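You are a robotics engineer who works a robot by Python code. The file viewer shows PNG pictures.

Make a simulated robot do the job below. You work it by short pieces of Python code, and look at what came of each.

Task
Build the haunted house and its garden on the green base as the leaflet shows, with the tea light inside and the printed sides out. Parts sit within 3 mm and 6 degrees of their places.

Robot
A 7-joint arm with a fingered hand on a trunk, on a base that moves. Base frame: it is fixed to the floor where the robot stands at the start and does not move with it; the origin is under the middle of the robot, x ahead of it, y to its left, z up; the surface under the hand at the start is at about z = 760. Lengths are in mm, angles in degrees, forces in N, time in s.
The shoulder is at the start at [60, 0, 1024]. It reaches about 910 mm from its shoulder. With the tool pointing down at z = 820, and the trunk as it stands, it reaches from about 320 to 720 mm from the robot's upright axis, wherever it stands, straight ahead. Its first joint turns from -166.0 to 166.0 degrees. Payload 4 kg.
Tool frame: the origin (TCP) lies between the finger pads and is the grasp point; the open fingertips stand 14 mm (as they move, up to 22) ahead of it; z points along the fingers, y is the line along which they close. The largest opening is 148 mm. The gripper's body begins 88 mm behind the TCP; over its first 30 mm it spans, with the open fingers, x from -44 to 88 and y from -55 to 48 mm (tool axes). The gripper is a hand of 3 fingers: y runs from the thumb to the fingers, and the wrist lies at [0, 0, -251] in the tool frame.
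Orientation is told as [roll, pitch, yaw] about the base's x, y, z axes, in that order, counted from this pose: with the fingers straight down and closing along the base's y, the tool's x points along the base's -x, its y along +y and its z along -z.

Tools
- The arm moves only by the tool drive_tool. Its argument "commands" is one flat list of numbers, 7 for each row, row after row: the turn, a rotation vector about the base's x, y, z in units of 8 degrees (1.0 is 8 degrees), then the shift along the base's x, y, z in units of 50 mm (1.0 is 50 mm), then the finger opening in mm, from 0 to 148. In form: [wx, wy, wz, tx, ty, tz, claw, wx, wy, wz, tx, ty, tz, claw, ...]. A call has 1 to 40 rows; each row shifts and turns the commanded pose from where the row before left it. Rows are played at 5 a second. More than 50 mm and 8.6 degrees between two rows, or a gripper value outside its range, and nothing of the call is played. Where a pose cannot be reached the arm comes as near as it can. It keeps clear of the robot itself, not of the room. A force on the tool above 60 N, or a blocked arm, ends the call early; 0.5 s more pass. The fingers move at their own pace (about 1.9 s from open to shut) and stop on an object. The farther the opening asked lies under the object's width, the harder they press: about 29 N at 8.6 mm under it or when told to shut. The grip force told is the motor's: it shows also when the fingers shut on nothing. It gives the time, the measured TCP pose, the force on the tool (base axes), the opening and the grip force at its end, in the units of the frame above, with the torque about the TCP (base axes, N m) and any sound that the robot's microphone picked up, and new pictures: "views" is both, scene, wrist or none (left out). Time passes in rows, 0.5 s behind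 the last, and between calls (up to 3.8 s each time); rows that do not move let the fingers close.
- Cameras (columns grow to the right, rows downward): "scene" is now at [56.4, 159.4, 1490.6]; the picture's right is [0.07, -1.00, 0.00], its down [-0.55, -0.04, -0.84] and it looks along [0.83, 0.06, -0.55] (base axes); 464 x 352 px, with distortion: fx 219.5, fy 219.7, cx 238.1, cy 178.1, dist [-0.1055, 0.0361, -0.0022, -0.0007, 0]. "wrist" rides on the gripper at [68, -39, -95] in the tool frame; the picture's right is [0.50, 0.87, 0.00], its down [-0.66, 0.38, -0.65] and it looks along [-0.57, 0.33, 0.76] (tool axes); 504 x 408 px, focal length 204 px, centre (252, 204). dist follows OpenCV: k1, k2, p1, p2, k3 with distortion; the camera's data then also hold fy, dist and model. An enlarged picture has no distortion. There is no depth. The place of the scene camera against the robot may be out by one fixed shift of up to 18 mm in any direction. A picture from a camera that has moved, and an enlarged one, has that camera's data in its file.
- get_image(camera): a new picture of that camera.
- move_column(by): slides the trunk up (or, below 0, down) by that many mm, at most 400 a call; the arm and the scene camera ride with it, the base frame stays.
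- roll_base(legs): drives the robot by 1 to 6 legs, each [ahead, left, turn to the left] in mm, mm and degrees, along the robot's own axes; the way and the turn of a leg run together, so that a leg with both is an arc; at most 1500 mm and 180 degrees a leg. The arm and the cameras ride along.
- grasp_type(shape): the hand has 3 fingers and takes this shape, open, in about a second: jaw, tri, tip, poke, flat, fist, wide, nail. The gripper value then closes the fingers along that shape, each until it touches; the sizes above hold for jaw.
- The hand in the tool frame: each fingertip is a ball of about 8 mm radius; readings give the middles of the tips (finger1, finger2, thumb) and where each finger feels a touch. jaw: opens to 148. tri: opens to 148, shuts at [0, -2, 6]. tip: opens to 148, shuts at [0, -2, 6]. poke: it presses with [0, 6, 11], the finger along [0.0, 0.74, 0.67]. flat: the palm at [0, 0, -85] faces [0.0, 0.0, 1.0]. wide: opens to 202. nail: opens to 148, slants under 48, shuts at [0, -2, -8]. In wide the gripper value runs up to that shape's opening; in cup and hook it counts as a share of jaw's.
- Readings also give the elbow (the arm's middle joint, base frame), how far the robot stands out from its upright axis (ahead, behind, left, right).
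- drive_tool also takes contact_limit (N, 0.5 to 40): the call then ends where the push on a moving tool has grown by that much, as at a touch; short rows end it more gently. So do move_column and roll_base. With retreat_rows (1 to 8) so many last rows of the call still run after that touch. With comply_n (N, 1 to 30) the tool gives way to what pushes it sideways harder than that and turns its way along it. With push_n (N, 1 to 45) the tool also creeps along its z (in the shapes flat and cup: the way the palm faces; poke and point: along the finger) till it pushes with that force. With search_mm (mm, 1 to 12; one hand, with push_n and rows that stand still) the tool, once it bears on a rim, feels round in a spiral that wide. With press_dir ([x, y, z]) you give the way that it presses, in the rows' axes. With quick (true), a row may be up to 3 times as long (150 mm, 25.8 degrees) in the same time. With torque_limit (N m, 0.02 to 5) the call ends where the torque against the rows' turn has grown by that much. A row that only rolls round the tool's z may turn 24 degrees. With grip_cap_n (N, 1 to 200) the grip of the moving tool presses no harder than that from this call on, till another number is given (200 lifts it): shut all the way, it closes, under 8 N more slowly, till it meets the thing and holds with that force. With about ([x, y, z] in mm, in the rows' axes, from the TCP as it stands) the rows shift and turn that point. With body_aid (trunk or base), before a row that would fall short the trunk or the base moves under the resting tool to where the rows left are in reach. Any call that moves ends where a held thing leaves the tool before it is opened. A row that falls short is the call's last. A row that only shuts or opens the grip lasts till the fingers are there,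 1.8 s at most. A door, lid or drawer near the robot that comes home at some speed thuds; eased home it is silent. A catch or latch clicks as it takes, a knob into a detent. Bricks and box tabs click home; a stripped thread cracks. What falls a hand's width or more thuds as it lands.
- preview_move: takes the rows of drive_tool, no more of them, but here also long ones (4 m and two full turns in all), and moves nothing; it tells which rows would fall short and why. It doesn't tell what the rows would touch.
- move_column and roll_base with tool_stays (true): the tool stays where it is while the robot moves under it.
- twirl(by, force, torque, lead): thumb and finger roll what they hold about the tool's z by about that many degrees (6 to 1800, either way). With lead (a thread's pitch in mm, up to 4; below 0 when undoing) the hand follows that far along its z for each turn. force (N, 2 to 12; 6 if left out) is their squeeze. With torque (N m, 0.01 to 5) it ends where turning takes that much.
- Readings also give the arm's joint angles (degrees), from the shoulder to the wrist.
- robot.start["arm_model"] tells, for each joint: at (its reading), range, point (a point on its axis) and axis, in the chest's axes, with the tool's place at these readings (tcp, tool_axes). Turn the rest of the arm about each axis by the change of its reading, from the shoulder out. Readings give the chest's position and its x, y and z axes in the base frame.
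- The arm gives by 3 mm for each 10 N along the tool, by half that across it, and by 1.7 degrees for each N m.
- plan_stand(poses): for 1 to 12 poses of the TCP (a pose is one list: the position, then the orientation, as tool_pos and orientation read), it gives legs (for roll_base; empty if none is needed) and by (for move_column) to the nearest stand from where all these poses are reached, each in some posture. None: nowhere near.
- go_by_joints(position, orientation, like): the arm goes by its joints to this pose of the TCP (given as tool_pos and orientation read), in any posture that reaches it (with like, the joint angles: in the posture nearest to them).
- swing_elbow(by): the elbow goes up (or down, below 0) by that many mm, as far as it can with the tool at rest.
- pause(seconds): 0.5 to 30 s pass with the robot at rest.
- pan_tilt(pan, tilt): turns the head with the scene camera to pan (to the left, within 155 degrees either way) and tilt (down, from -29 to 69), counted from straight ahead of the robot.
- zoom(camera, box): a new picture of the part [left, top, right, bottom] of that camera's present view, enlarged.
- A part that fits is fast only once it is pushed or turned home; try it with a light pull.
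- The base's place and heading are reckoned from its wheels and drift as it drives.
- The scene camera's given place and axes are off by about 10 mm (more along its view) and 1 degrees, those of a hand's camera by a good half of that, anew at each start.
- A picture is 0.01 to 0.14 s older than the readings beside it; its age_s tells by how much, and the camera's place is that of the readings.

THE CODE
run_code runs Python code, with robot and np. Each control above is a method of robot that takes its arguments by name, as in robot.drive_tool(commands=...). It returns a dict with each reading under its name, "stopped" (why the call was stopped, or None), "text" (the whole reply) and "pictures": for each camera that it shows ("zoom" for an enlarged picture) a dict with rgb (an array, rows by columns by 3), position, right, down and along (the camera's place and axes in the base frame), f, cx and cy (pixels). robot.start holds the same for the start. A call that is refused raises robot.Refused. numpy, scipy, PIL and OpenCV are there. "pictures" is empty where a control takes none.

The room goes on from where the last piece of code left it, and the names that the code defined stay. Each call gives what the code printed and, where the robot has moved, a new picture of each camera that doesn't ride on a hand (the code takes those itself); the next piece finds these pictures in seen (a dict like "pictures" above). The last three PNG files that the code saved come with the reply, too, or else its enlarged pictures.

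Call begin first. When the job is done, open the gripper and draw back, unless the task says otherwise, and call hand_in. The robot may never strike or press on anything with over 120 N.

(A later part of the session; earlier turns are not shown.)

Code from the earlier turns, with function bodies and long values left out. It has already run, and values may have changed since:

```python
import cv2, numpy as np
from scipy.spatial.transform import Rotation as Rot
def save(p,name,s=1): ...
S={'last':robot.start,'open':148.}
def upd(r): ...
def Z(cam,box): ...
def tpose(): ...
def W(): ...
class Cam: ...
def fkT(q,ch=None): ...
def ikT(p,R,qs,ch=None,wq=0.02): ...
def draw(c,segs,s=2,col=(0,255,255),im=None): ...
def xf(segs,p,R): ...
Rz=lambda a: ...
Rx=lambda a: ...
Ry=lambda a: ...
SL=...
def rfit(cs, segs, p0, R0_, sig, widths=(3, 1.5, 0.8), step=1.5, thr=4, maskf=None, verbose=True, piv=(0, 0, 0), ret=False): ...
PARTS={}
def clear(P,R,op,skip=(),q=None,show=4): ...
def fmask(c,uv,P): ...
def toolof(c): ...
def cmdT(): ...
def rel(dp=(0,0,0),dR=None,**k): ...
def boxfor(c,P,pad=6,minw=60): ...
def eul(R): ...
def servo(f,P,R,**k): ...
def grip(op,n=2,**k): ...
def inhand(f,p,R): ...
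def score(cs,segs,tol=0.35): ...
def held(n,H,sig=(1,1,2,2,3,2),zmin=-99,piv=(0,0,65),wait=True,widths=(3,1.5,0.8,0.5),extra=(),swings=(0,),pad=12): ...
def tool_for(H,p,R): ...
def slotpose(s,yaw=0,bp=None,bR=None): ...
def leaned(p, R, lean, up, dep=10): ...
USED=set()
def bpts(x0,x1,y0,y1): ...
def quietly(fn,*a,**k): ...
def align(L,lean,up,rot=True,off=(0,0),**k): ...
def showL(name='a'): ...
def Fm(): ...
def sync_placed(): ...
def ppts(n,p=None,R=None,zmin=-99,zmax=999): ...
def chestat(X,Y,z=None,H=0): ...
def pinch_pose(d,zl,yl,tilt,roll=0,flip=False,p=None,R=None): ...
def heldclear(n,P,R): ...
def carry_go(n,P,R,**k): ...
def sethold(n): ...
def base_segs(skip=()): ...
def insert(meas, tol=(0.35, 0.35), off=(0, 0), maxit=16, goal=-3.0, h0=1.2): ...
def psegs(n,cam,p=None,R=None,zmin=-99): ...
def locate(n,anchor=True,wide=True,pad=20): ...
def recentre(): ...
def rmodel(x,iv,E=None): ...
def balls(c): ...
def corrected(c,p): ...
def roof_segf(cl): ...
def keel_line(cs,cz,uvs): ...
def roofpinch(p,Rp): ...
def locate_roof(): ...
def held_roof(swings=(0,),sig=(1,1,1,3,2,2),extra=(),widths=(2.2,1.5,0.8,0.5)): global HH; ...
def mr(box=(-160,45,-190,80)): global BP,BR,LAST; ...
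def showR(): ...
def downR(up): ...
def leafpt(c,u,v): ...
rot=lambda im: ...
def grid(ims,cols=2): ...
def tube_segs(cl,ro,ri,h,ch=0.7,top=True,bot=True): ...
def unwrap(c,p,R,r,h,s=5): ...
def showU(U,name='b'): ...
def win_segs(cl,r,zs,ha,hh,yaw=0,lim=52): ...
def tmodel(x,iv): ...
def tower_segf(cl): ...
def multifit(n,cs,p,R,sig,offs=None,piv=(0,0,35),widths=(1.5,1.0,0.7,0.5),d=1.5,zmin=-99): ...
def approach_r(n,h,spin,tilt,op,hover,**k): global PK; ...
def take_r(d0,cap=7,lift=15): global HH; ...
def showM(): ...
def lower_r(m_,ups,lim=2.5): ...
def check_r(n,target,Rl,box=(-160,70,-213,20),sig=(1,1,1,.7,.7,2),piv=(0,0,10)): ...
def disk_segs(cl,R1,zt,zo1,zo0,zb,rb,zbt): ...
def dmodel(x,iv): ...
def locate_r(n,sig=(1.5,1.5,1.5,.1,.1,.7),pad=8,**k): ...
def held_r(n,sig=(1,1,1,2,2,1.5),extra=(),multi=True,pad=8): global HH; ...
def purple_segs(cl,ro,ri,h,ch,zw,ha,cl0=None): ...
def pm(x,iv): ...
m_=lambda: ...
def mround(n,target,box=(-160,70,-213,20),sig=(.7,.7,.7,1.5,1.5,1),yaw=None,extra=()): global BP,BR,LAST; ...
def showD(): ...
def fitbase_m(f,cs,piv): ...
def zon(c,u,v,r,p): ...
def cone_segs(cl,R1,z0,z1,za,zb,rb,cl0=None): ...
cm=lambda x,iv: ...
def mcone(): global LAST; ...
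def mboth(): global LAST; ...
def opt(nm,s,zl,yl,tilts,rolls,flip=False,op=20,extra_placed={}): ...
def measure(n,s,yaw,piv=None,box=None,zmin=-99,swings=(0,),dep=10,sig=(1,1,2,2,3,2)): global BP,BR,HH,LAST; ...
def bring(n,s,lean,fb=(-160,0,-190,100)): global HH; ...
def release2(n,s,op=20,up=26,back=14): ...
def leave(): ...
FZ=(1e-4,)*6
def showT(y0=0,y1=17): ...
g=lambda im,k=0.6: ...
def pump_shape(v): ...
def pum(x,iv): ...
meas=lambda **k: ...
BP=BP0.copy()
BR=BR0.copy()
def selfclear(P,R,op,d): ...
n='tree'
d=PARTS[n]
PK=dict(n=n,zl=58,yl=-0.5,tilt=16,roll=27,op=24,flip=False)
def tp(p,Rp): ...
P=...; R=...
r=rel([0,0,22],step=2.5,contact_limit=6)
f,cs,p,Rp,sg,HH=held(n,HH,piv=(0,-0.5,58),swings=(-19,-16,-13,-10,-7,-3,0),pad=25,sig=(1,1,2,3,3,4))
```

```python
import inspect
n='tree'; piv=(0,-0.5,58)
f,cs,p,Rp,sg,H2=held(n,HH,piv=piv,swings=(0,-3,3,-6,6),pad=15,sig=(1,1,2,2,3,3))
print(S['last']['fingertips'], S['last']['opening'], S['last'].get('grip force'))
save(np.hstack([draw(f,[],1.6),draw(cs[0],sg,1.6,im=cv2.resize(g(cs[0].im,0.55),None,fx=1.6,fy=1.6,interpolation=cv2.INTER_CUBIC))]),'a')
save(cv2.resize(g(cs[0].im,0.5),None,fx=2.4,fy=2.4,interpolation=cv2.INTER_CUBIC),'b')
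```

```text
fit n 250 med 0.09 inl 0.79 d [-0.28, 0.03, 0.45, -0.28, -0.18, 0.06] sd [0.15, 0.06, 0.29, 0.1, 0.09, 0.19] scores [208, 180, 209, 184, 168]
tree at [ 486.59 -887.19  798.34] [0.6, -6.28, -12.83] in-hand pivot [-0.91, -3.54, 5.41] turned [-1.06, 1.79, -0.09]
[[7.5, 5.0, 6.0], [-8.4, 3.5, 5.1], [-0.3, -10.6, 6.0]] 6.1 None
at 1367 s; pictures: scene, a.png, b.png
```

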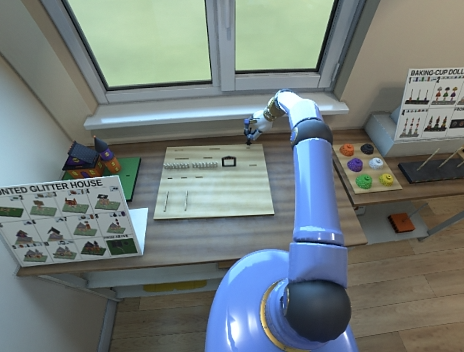

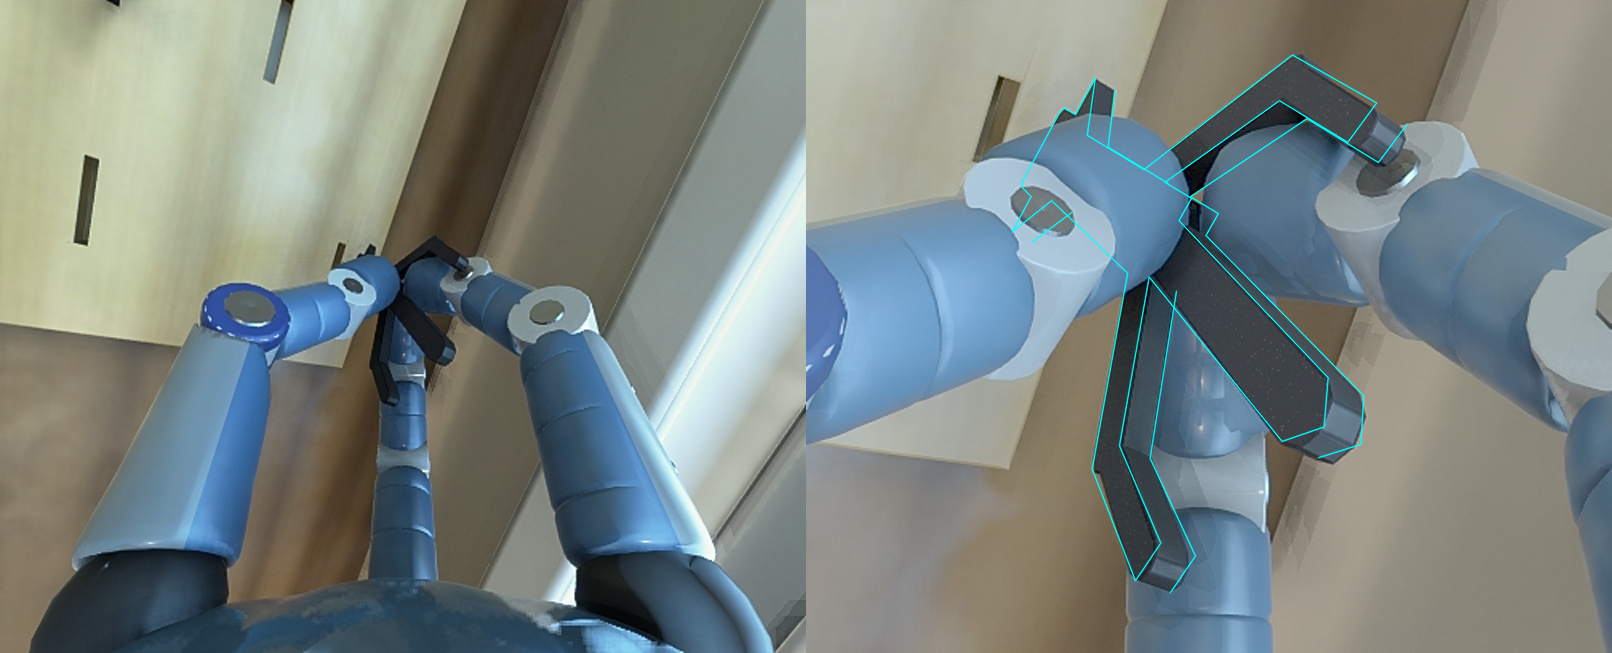

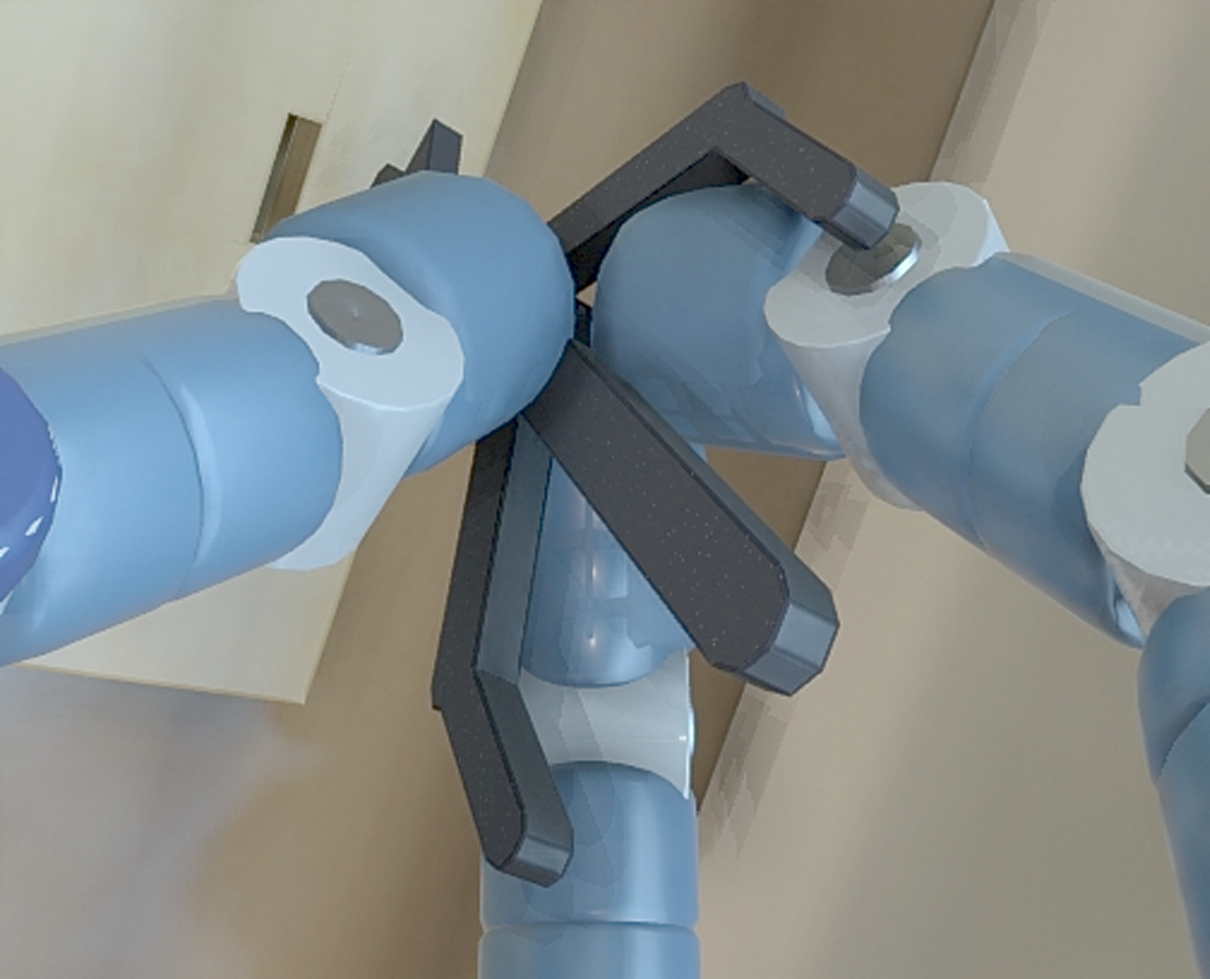

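```python
HH=H2; sethold(n)
ps,Rs=slotpose('tree',0)
for lean in (0,3,6):
  for up in (4,-4,-10):
    P,R=tool_for(HH,*leaned(ps,Rs,lean,up))
    ch=chestat(-290,-373); q,e=ikT(P,R,[-15,60,0,60,0,50,0],ch); J=fkT(q,ch)[2]
    print(lean,up,P.round(1),int(np.linalg.norm(J[5]-J[1])),round(e,1),clear(P,R,6,[n],q,show=3),clear(P,R,18,[n],q,show=2),heldclear(n,P,R)[:2])
# hand turned back by 11 deg about the pinch
P,R=tool_for(HH,ps,Rs); c=ps+Rs@piv
for a in (0,-5,-11):
    P2=c+Rz(a)@(P-c); print(a,clear(P2,Rz(a)@R,6,[n],show=3),clear(P2,Rz(a)@R,18,[n],show=2))
```

```text
0 4 [ 358.4 -346.7  857.8] 573 0.0 [(15.8, 'cone', 5), (17.7, 'disk', 4), (20.8, 'purple', 5)] [(13.3, 'cone', 5), (14.9, 'disk', 4)] [(4.6, 'base'), (24.1, 'table')]
0 -4 [ 358.4 -346.7  849.8] 574 0.0 [(15.6, 'disk', 4), (17.2, 'cone', 5), (20.8, 'purple', 5)] [(11.4, 'disk', 4), (14.1, 'cone', 5)] [(0.0, 'base'), (16.1, 'table')]
0 -10 [ 358.4 -346.7  843.8] 574 0.0 [(15.0, 'disk', 4), (19.6, 'cone', 5), (20.8, 'purple', 5)] [(10.4, 'disk', 4), (16.2, 'cone', 5)] [(0.0, 'base'), (10.1, 'table')]
3 4 [ 354.5 -346.7  857.8] 558 0.0 [(19.1, 'cone', 5), (20.4, 'disk', 4), (24.1, 'purple', 5)] [(16.8, 'cone', 5), (17.6, 'disk', 4)] [(4.6, 'base'), (24.1, 'table')]
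3 -4 [ 354.5 -346.7  849.8] 559 0.0 [(18.3, 'disk', 4), (20.2, 'cone', 5), (24.1, 'purple', 5)] [(14.3, 'disk', 4), (17.3, 'cone', 5)] [(0.0, 'base'), (16.1, 'table')]
3 -10 [ 354.5 -346.7  843.8] 559 0.0 [(17.9, 'disk', 4), (22.3, 'cone', 5), (23.6, 'tower', 4)] [(13.3, 'disk', 4), (19.0, 'cone', 5)] [(0.0, 'base'), (10.1, 'table')]
6 4 [ 350.7 -346.7  857.7] 543 0.0 [(23.1, 'cone', 5), (23.3, 'disk', 4), (28.1, 'purple', 5)] [(20.6, 'disk', 4), (20.8, 'cone', 5)] [(4.6, 'base'), (24.1, 'table')]
6 -4 [ 350.7 -346.7  849.7] 544 0.0 [(21.3, 'disk', 4), (24.0, 'cone', 5), (28.1, 'purple', 5)] [(17.5, 'disk', 4), (21.2, 'cone', 5)] [(0.0, 'base'), (16.1, 'table')]
6 -10 [ 350.7 -346.7  843.7] 544 0.0 [(21.0, 'disk', 4), (25.7, 'cone', 5), (26.6, 'tower', 4)] [(16.5, 'disk', 4), (22.7, 'cone', 5)] [(0.0, 'base'), (10.1, 'table')]
0 [(15.0, 'disk', 4), (19.6, 'cone', 5), (20.8, 'purple', 5)] [(10.4, 'disk', 4), (16.2, 'cone', 5)]
-5 [(15.5, 'disk', 4), (20.4, 'cone', 5), (21.2, 'tower', 4)] [(10.8, 'disk', 4), (17.0, 'cone', 5)]
-11 [(16.3, 'disk', 4), (21.5, 'cone', 5), (21.9, 'tower', 4)] [(11.6, 'disk', 4), (18.1, 'tower', 4)]
at 1367 s; pictures: none, as the robot has not moved
```

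```python
bring('tree','tree',3,fb=(-160,10,-195,20))
f,cs,p,Rp,sg,H2=held(n,HH,piv=piv,swings=(0,-3,3),pad=15,sig=(1,1,2,2,3,3))
save(np.hstack([draw(f,[],1.6),draw(cs[0],sg,1.6,im=cv2.resize(g(cs[0].im,0.55),None,fx=1.6,fy=1.6,interpolation=cv2.INTER_CUBIC))]),'a')
print(S['last']['fingertips'])
```

```text
robot (array([-305.11, -899.99]), np.float64(0.022676429245450436)) stop None [637.0, 319.0, 328.0, 300.0] tool [ 281.98 -898.54  988.3 ]
robot (array([-311.01, -381.12]), np.float64(0.12267642924544475)) stop None [637.0, 318.0, 329.0, 301.0] tool [ 274.23 -378.56  988.9 ]
robot (array([-297.21, -369.61]), np.float64(-0.37732357075455525)) stop None [638.0, 300.0, 328.0, 293.0] tool [ 295.64 -371.49  988.  ]
robot (array([-291.08, -375.05]), np.float64(0.12267642924544475)) stop None [637.0, 300.0, 328.0, 295.0] tool [ 298.41 -370.07  988.8 ]
fit n 259 med 0.09 inl 0.88 d [-0.09, 0.1, 0.15, -0.04, -0.05, 0.01] sd [0.07, 0.14, 0.23, 0.09, 0.09, 0.18] scores [231, 231, 231]
tree at [ 288.66 -397.92  931.5 ] [-28.73, 5.38, -6.05] in-hand pivot [-0.68, -3.49, 4.84] turned [-0.12, 0.34, -0.01]
base [ 398.2  -167.24  781.13] [-0.2, 0.11, -0.31] score 462 462
reanchor [ 2.55 -0.74] -0.26 robot (array([-292.57, -377.51]), np.float64(0.3863092477076151))
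[24.0, 35.1, 17.3, 98.2, 26.9, 47.6, -34.0]
fit n 254 med 0.10 inl 0.78 d [-0.14, 0.01, 0.17, -0.04, -0.13, -0.0] sd [0.14, 0.05, 0.3, 0.09, 0.1, 0.19] scores [209, 209, 209]
tree at [ 280.48 -345.46  889.48] [-0.83, -3.12, -0.29] in-hand pivot [-1.24, -3.17, 5.39] turned [-0.78, -0.13, -0.34]
[[7.5, 5.0, 6.0], [-8.3, 5.0, 5.6], [0.4, -10.2, 6.0]]
at 1381 s; pictures: scene, b.png, a.png
```

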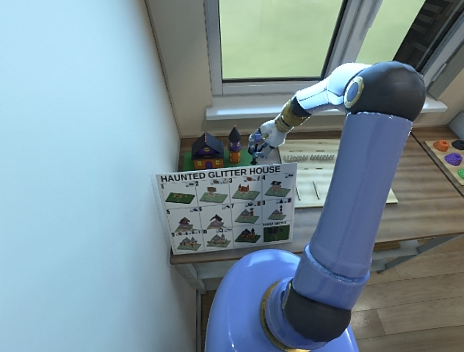

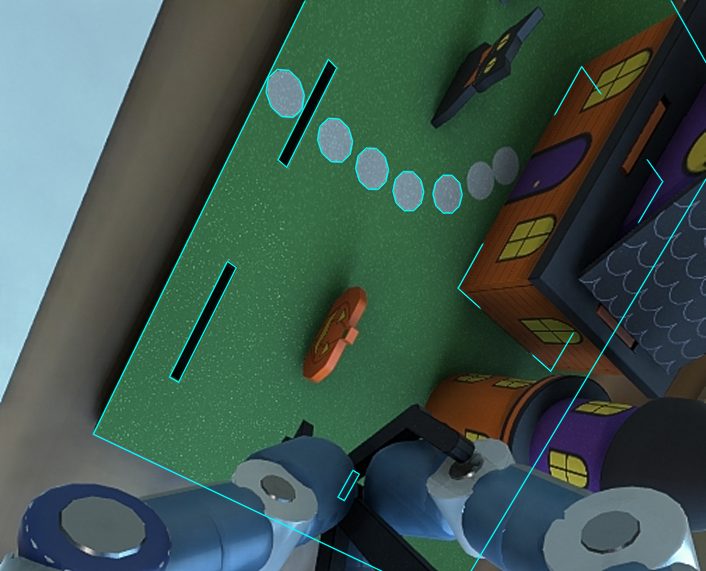

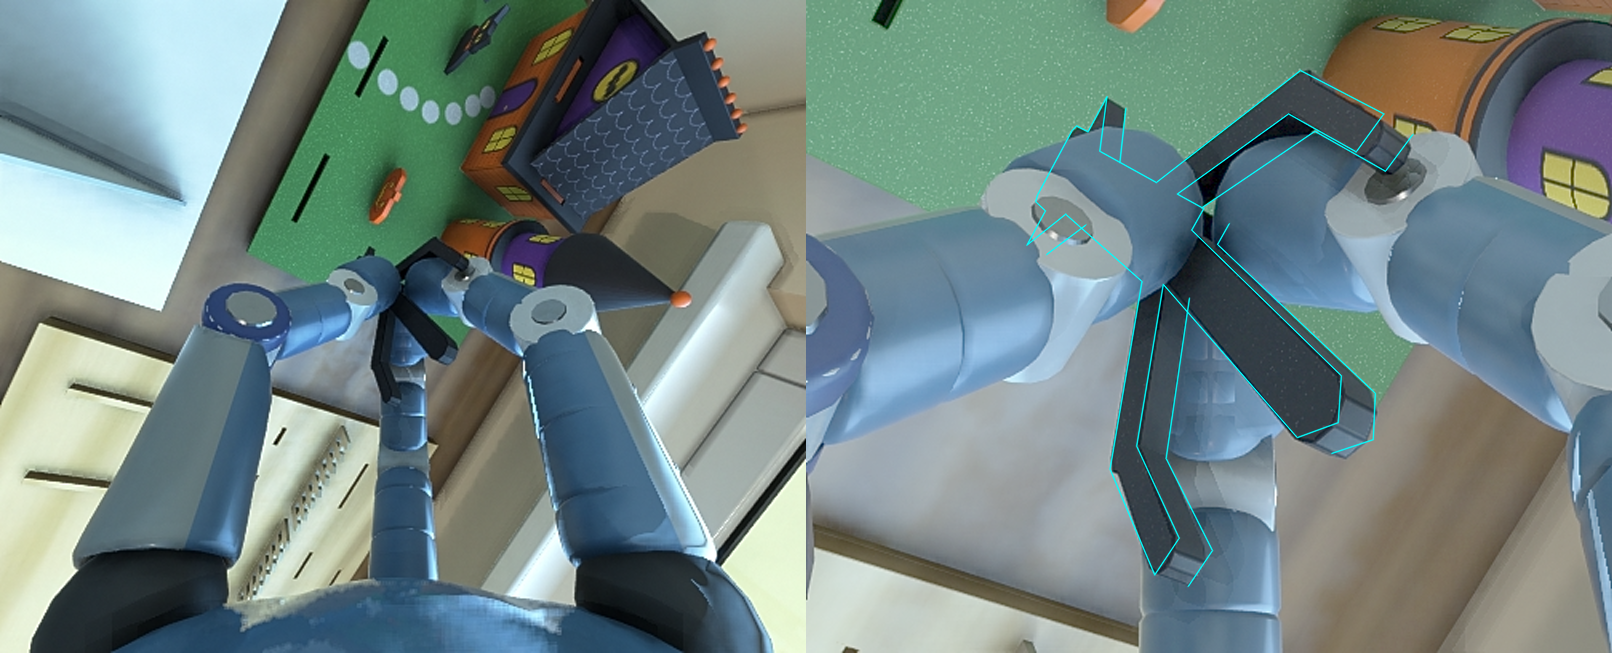

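```python
HH=H2; ps,Rs=slotpose('tree',0)
carry_go(n,*tool_for(HH,*leaned(ps+[-22,-14,0],Rs,3,45)),step=14,minh=4,minc=6)
carry_go(n,*tool_for(HH,*leaned(ps+[-8,-20,0],Rs,3,14)),step=10,minh=4,minc=6)
box=(-150,-10,-195,-60)
meas=lambda **k:measure(n,'tree',0,box=box,**{'sig':(.5,.5,.5,1,2,1),**k})
L=meas(); showL()
save(np.hstack([draw(L['f'],[],1.6),draw(L['cs'][2],np.vstack([L['sg'],xf(base_segs(USED),L['bp'],L['bR'])]),1.6)]),'b')
```

```text
tab [-6.51, -21.1, 12.92] ang [-0.2, -3.1, -0.1] | n 255 med 0.10 inl 0.80 [-1.2, -3.15, 5.29] turned [-0.18, -0.06, 0.16] | n 439 med 0.10 inl 0.86  [-0.1   0.01] F [-0.04  0.12 -0.18]
at 1384 s; pictures: scene, a.png, b.png
```

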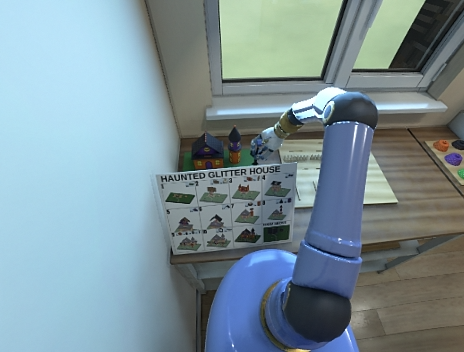

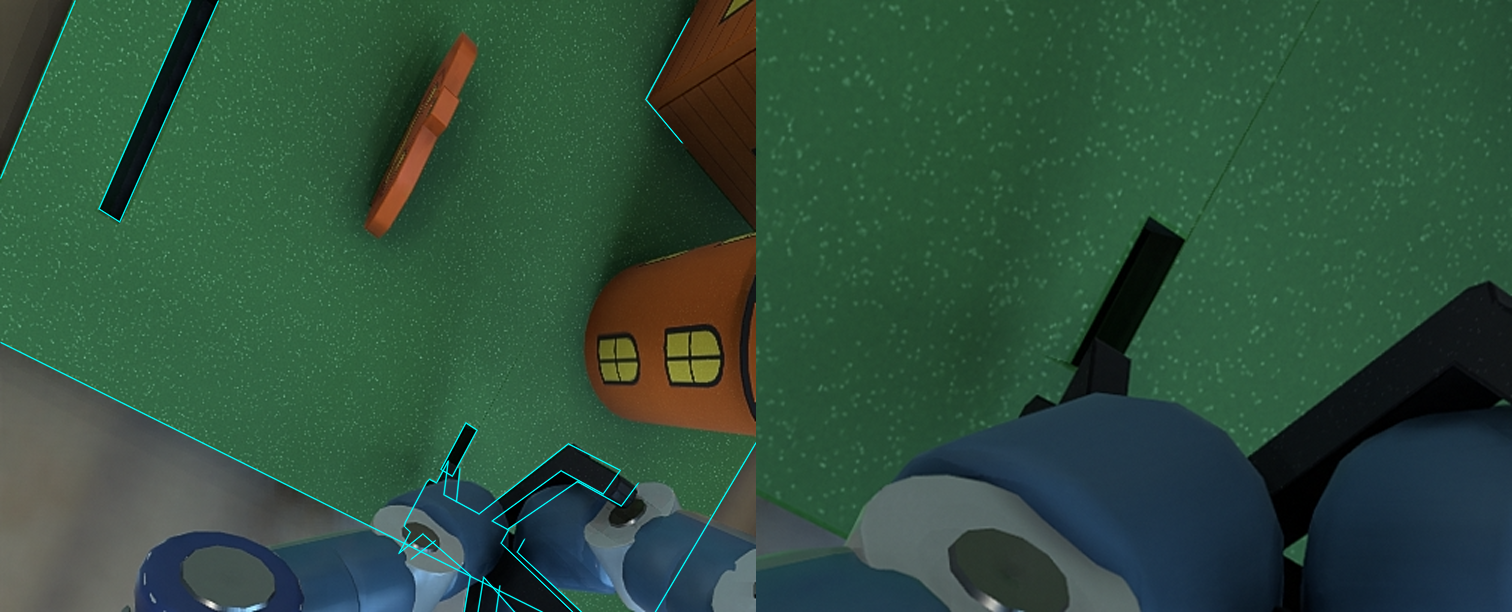

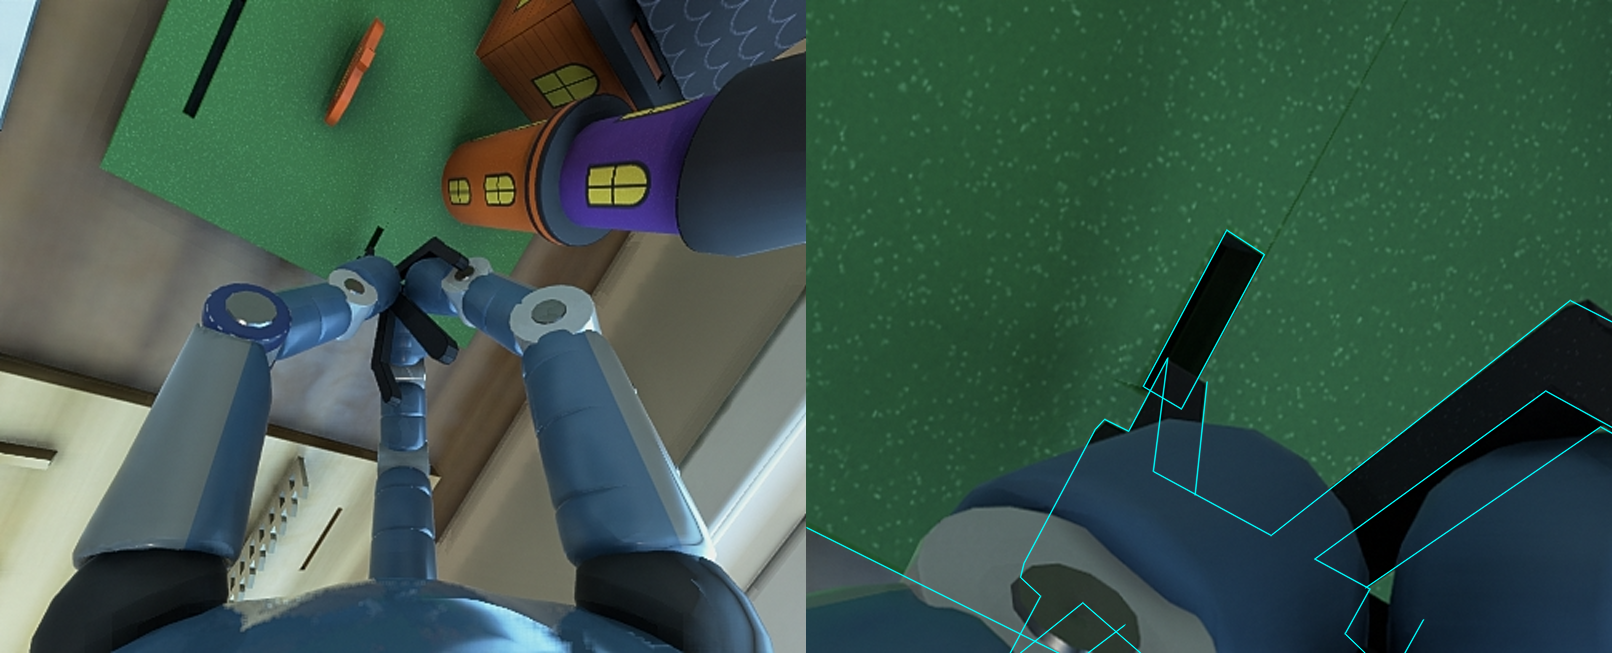

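```python
HT=HH
align(L,3,5,off=(-4,0)); L=meas(sig=(.2,.1,.1,.3,1,.5))
print(clear(*tpose(),6,[n]))
def showTab(pts,w=36,name='a',gm=0.55):
    L=LAST; z=Cam(Z('wrist',boxfor(L['f'],np.array(pts,float)@L['R'].T+L['p'],4,w)))
    big=cv2.resize(g(z.im,gm),None,fx=1.6,fy=1.6,interpolation=cv2.INTER_CUBIC)
    save(np.hstack([draw(z,np.vstack([L['sg'],xf(base_segs(USED),L['bp'],L['bR'])]),1.6,im=big.copy()),big]),name)
showTab([[0,15,0],[0,0,-10],[6,10,-14],[-6,10,-14]])
```

```text
tab [-4.03, 0.09, 4.47] ang [0.0, -3.2, -0.0] | n 250 med 0.10 inl 0.80 [-1.2, -3.15, 5.28] turned [-0.01, 0.02, -0.0] | n 396 med 0.07 inl 0.86  [0.03 0.2 ] F [-0.23 -0.46 -0.36]
[(22.6, 'cone', 5), (23.4, 'disk', 4), (27.6, 'purple', 5), (31.8, 'tower', 4)]
at 1386 s; pictures: scene, a.png
```

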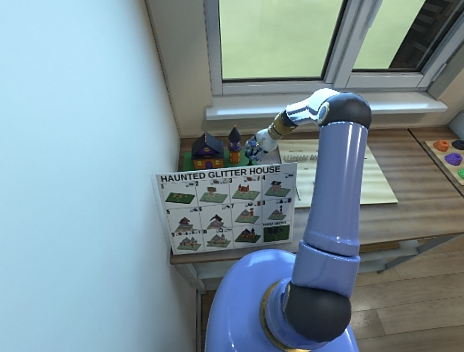

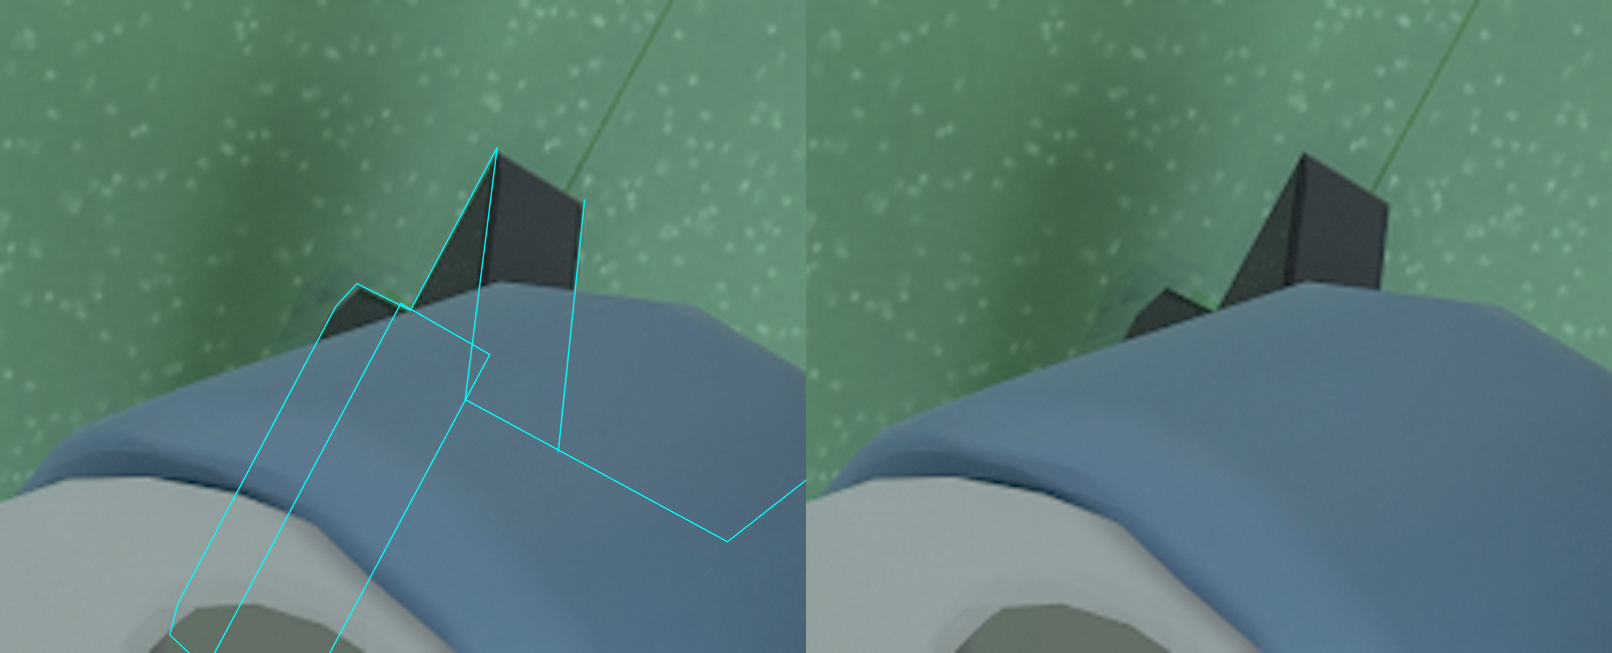

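```python
meas=lambda **k:measure(n,'tree',0,box=box,**{'sig':(.1,.1,.1,.2,.7,.3),'zmin':0,**k})
L=meas()
align(L,3,2.5,rot=False); L=meas()
ok=insert(meas,tol=(.35,.6),off=(.1,0),maxit=10)
showTab([[0,15,0],[0,0,-10],[6,10,-14],[-6,10,-14]])
```

```text
tab [-4.17, 0.37, 4.41] ang [0.1, -3.2, -0.0] | n 245 med 0.10 inl 0.82 [-1.13, -3.14, 5.31] turned [0.18, 0.07, -0.02] | n 391 med 0.07 inl 0.89  [0.1  0.24] F [-0.28 -0.04  0.  ]
tab [0.44, 0.62, 2.91] ang [0.4, -2.9, -0.0] | n 241 med 0.10 inl 0.77 [-1.09, -3.16, 5.32] turned [0.14, 0.23, -0.03] | n 408 med 0.10 inl 0.77  [0.01 0.1 ] F [ 0.01 -0.2   0.08]
tab [-0.42, -0.46, 0.56] ang [0.4, -3.0, 0.2] | n 247 med 0.11 inl 0.80 [-1.02, -3.09, 5.33] turned [0.07, -0.11, 0.27] | n 385 med 0.07 inl 0.82  [0.02 0.15] F [-0.58  0.1  -0.13]
tab [0.83, -0.25, 1.65] ang [0.7, -2.6, 0.7] | n 243 med 0.09 inl 0.84 [-0.99, -2.92, 5.32] turned [0.06, 0.05, 0.56] | n 420 med 0.13 inl 0.79  [-0.21 -0.09] F [ 0.16  0.24 -0.17]
tab [-0.01, 0.84, 1.71] ang [0.4, -3.2, 0.9] | n 235 med 0.09 inl 0.86 [-0.97, -2.87, 5.33] turned [0.03, -0.21, 0.14] | n 383 med 0.07 inl 0.84  [0.12 0.24] F [-0.14  0.19 -0.77]
tab [-0.37, -0.38, 1.87] ang [0.6, -2.1, 0.5] | n 236 med 0.10 inl 0.88 [-0.99, -2.76, 5.32] turned [-0.2, 0.82, -0.32] | n 431 med 0.11 inl 0.80  [-0.2 -0. ] F [ 0.03  0.4  -0.21]
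tab [-0.69, -0.07, 0.54] ang [0.2, -2.2, 0.5] | n 237 med 0.11 inl 0.81 [-1.02, -2.8, 5.31] turned [-0.05, 0.13, -0.08] | n 378 med 0.07 inl 0.85  [0.09 0.17] F [ 0.04  0.1  -0.25]
tab [0.79, 0.11, 1.28] ang [0.4, -1.9, 0.4] | n 246 med 0.11 inl 0.81 [-1.02, -2.78, 5.32] turned [0.02, 0.01, -0.01] | n 420 med 0.12 inl 0.82  [-0.15 -0.11] F [-0.07 -0.21  0.19]
tab [-0.53, 0.05, -0.03] ang [0.1, -2.2, 0.5] | n 232 med 0.11 inl 0.81 [-1.03, -2.79, 5.32] turned [-0.01, 0.04, 0.04] | n 372 med 0.06 inl 0.87  [0.11 0.14] F [ 0.09  0.13 -0.24]
tab [-0.31, 0.22, 1.26] ang [0.4, -2.1, 0.5] | n 232 med 0.10 inl 0.82 [-1.02, -2.8, 5.32] turned [0.02, 0.05, -0.02] | n 398 med 0.09 inl 0.78  [-0.07  0.09] F [ 0.01 -0.38 -0.06]
tab [0.47, 0.23, 1.36] ang [0.3, -2.0, 0.5] | n 237 med 0.11 inl 0.84 [-1.02, -2.79, 5.32] turned [0.02, 0.01, -0.01] | n 385 med 0.08 inl 0.81  [0.09 0.12] F [ 0.04 -0.2   0.17]
tab [0.83, -0.71, 2.66] ang [0.4, -1.7, 0.4] | n 242 med 0.11 inl 0.84 [-1.02, -2.78, 5.32] turned [0.0, -0.01, -0.01] | n 415 med 0.12 inl 0.82  [-0.2  -0.14] F [-0.03  0.02  0.16]
at 1399 s; pictures: scene, a.png
```

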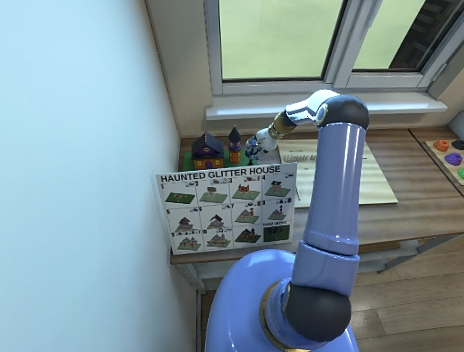

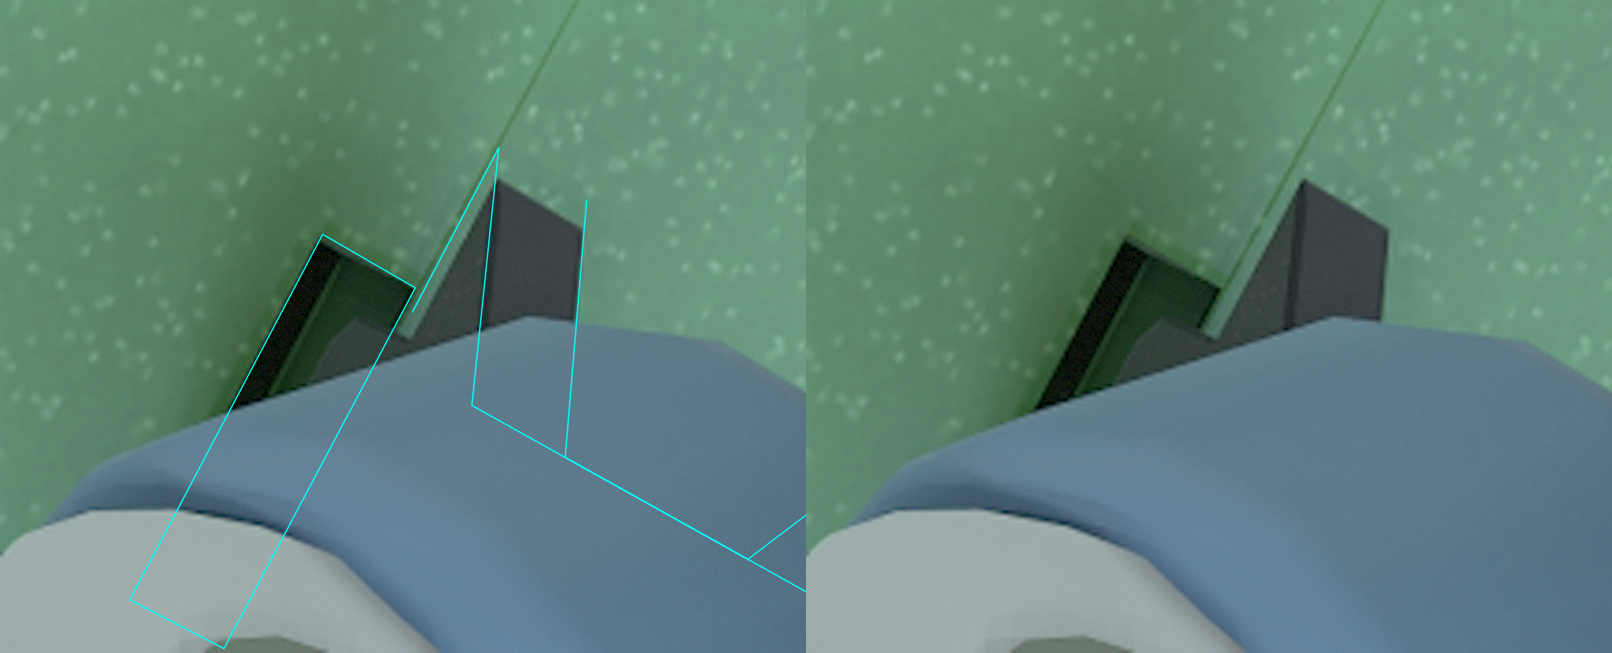

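```python
HH=HT
meas=lambda **k:measure(n,'tree',0,box=box,**{'sig':FZ,**k})
L=meas(); L=meas()
showTab([[0,15,0],[0,0,-10],[6,10,-14],[-6,10,-14]]); showL('b')
print(tpose()[0],cmdT()[0])
```

```text
tab [1.44, -1.4, 1.66] ang [-0.2, -3.2, 0.0] | n 204 med 0.23 inl 0.54 [-1.2, -3.15, 5.29] turned [-0.0, 0.0, 0.0] | n 386 med 0.07 inl 0.84  [0.09 0.17] F [ 0.02  0.02 -0.47]
tab [1.62, -1.23, 2.19] ang [-0.0, -3.1, 0.0] | n 196 med 0.22 inl 0.57 [-1.2, -3.15, 5.29] turned [-0.0, 0.0, 0.0] | n 393 med 0.09 inl 0.79  [-0.05  0.1 ] F [-0.21 -0.16  0.3 ]
[ 355.28 -348.49  857.1 ] [ 353.53 -346.82  857.01]
at 1400 s; pictures: scene, a.png, b.png
```

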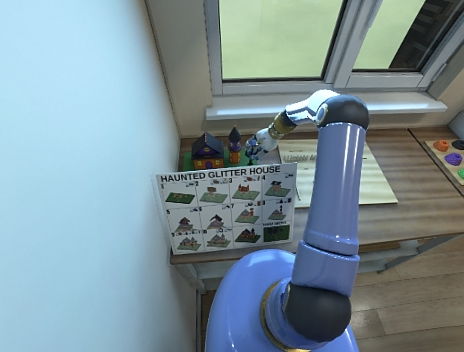

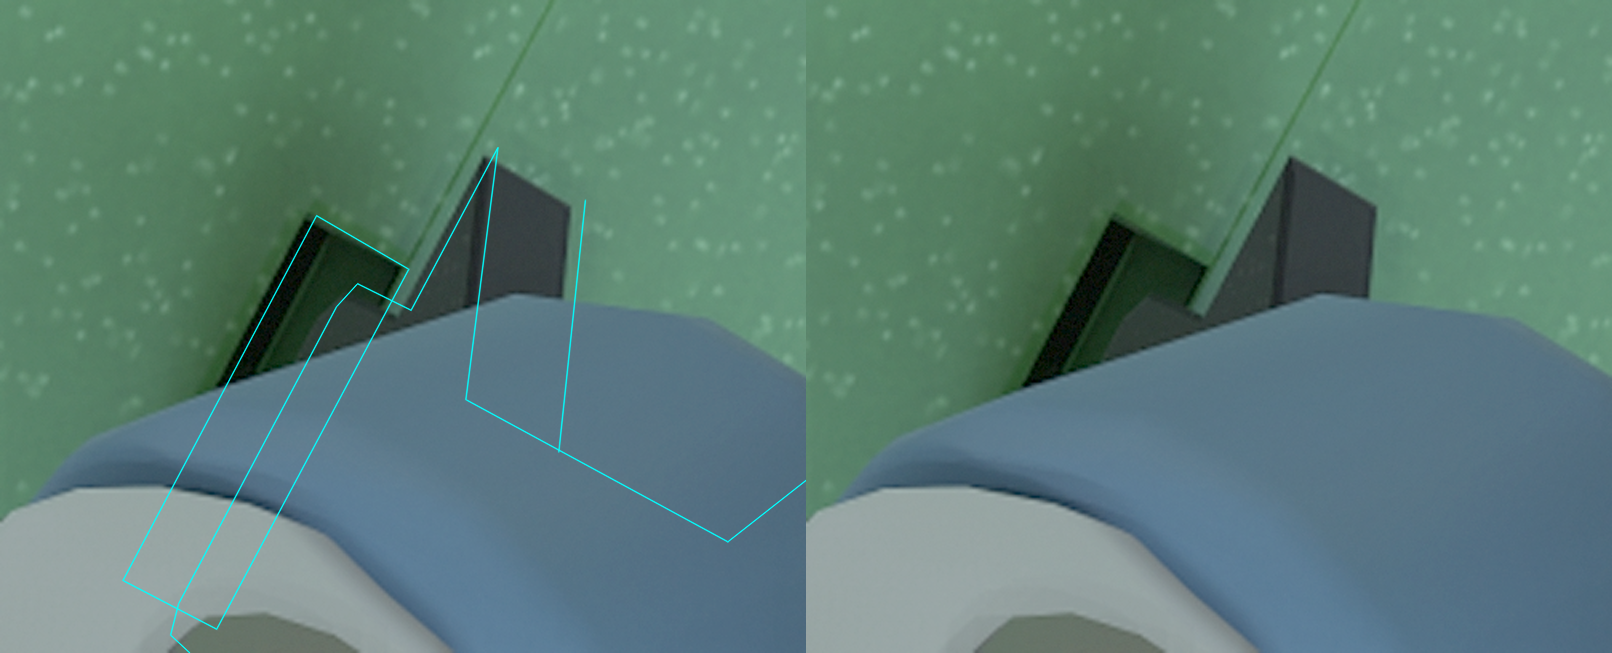

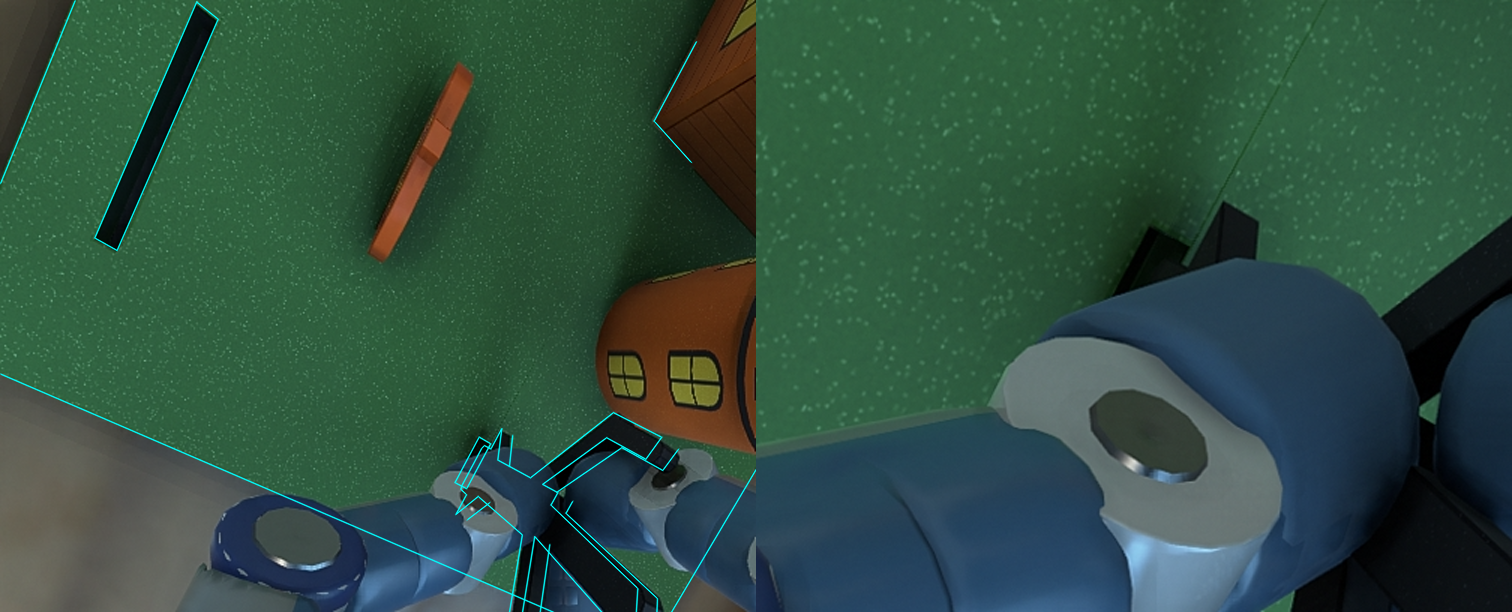

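```python
def meas_tree(sig=(.3,.3,.2,.7,1,.4),tab=True,**k):
    global HH,BP,BR,LAST
    sx,sy,a,b=SL['tree']; p0,R0_=tpose(); pp,RR=p0+R0_@HH[0],R0_@HH[1]
    upd(robot.pause(seconds=0.5)); f=Cam(W())
    cs=[Cam(Z('wrist',boxfor(f,ppts(n,pp,RR),12,70))),Cam(Z('wrist',boxfor(f,bpts(*box),12,70))),Cam(Z('wrist',boxfor(f,np.array([[0,15,0],[0,0,-10],[6,10,-14],[-6,10,-14]])@RR.T+pp,4,60)))]
    for c in [f]+cs: c.op=S['last']['opening']
    pt,Rt=toolof(f); p1,R1=pt+Rt@HH[0],Rt@HH[1]; pv=np.array(piv,float); out=[]
    ex=np.array([[[-2,15,0],[2,15,0]]]*3+[[[2,15,0],[2,11.5,4.7]]]*2,float)
    for rx in (0,-0.8,0.8):
        for ry in (0,-0.7,0.7):
            R2=R1@Rx(rx)@Ry(ry); p2=p1+R1@pv-R2@pv
            sg0=np.vstack([np.array(psegs(n,cs[0],p2,R2,-99 if tab else 0)),ex])
            try: (p3,R3),txt=quietly(rfit,[cs[0],cs[2]],sg0,p2,R2,sig,widths=(0.8,0.5,0.4),maskf=fmask,piv=pv)
            except ValueError: continue
            out.append((int(score([cs[0]],xf(sg0,p3,R3))+3*score([cs[2]],xf(sg0,p3,R3),0.2)),p3,R3,xf(sg0,p3,R3),txt))
    sc,p,Rp,sg,txt=max(out,key=lambda o:o[0]); H0=HH; HH=inhand(f,p,Rp); PARTS[n].update(p=p,R=Rp)
    bp,bR,t2=fitbase_m(f,cs[1:],(sx,sy,0)); ps,Rs=slotpose('tree',0,bp,bR)
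    e=(p+Rp@[0,0,-10]-ps)@bR; ang=bR.T@Rot.from_matrix(Rp@Rs.T).as_rotvec(degrees=True)
    print('tab',e.round(2).tolist(),'ang',ang.round(1).tolist(),'|',txt[4:27],[o[0] for o in out],'vs HT',(Rt@Rot.from_matrix(HH[1]@HT[1].T).as_rotvec(degrees=True)).round(2).tolist(),(HH[0]+HH[1]@pv).round(2).tolist(),'|',t2[5:29],np.round(eul(bR)[:2],2),'F',Fm())
    BP=bp; BR=Rz(eul(bR)[2]); sync_placed()
    LAST=dict(f=f,cs=cs,p=p,R=Rp,sg=sg,bp=bp,bR=bR,ps=ps,Rs=Rs,e=e,ang=ang,n=n,dep=10); return LAST
def show2(name='a',gm=0.55):
    L=LAST; z=L['cs'][2]; big=cv2.resize(g(z.im,gm),None,fx=1.9,fy=1.9,interpolation=cv2.INTER_CUBIC)
    save(np.hstack([draw(z,np.vstack([L['sg'],xf(base_segs(USED),L['bp'],L['bR'])]),1.9,im=big.copy()),big]),name)
L=meas_tree(); L=meas_tree(); show2()
print(S['last']['fingertips'],S['last']['opening'])
save(draw(L['cs'][0],L['sg'],1.9,im=cv2.resize(g(L['cs'][0].im,0.55),None,fx=1.9,fy=1.9,interpolation=cv2.INTER_CUBIC)),'b')
```

```text
tab [1.05, -1.89, 1.81] ang [-0.6, -2.5, 0.4] |  n 293 med 0.07 inl 0.8 [341, 341, 342, 346, 344, 345, 341, 252, 337] vs HT [-0.44, 0.59, 0.34] [-1.24, -2.88, 5.22] | n 386 med 0.08 inl 0.82  [0.08 0.11] F [ 0.42 -0.36 -0.02]
tab [1.18, -1.81, 2.23] ang [-0.5, -2.6, 0.5] |  n 292 med 0.07 inl 0.8 [335, 340, 336, 338, 340, 336, 340, 339, 332] vs HT [-0.43, 0.58, 0.44] [-1.22, -2.87, 5.19] | n 388 med 0.09 inl 0.79  [-0.01  0.13] F [-0.01 -0.37  0.06]
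[[7.5, 5.0, 6.0], [-8.3, 5.0, 5.6], [0.4, -10.2, 6.0]] 6.7
at 1401 s; pictures: scene, a.png, b.png
```

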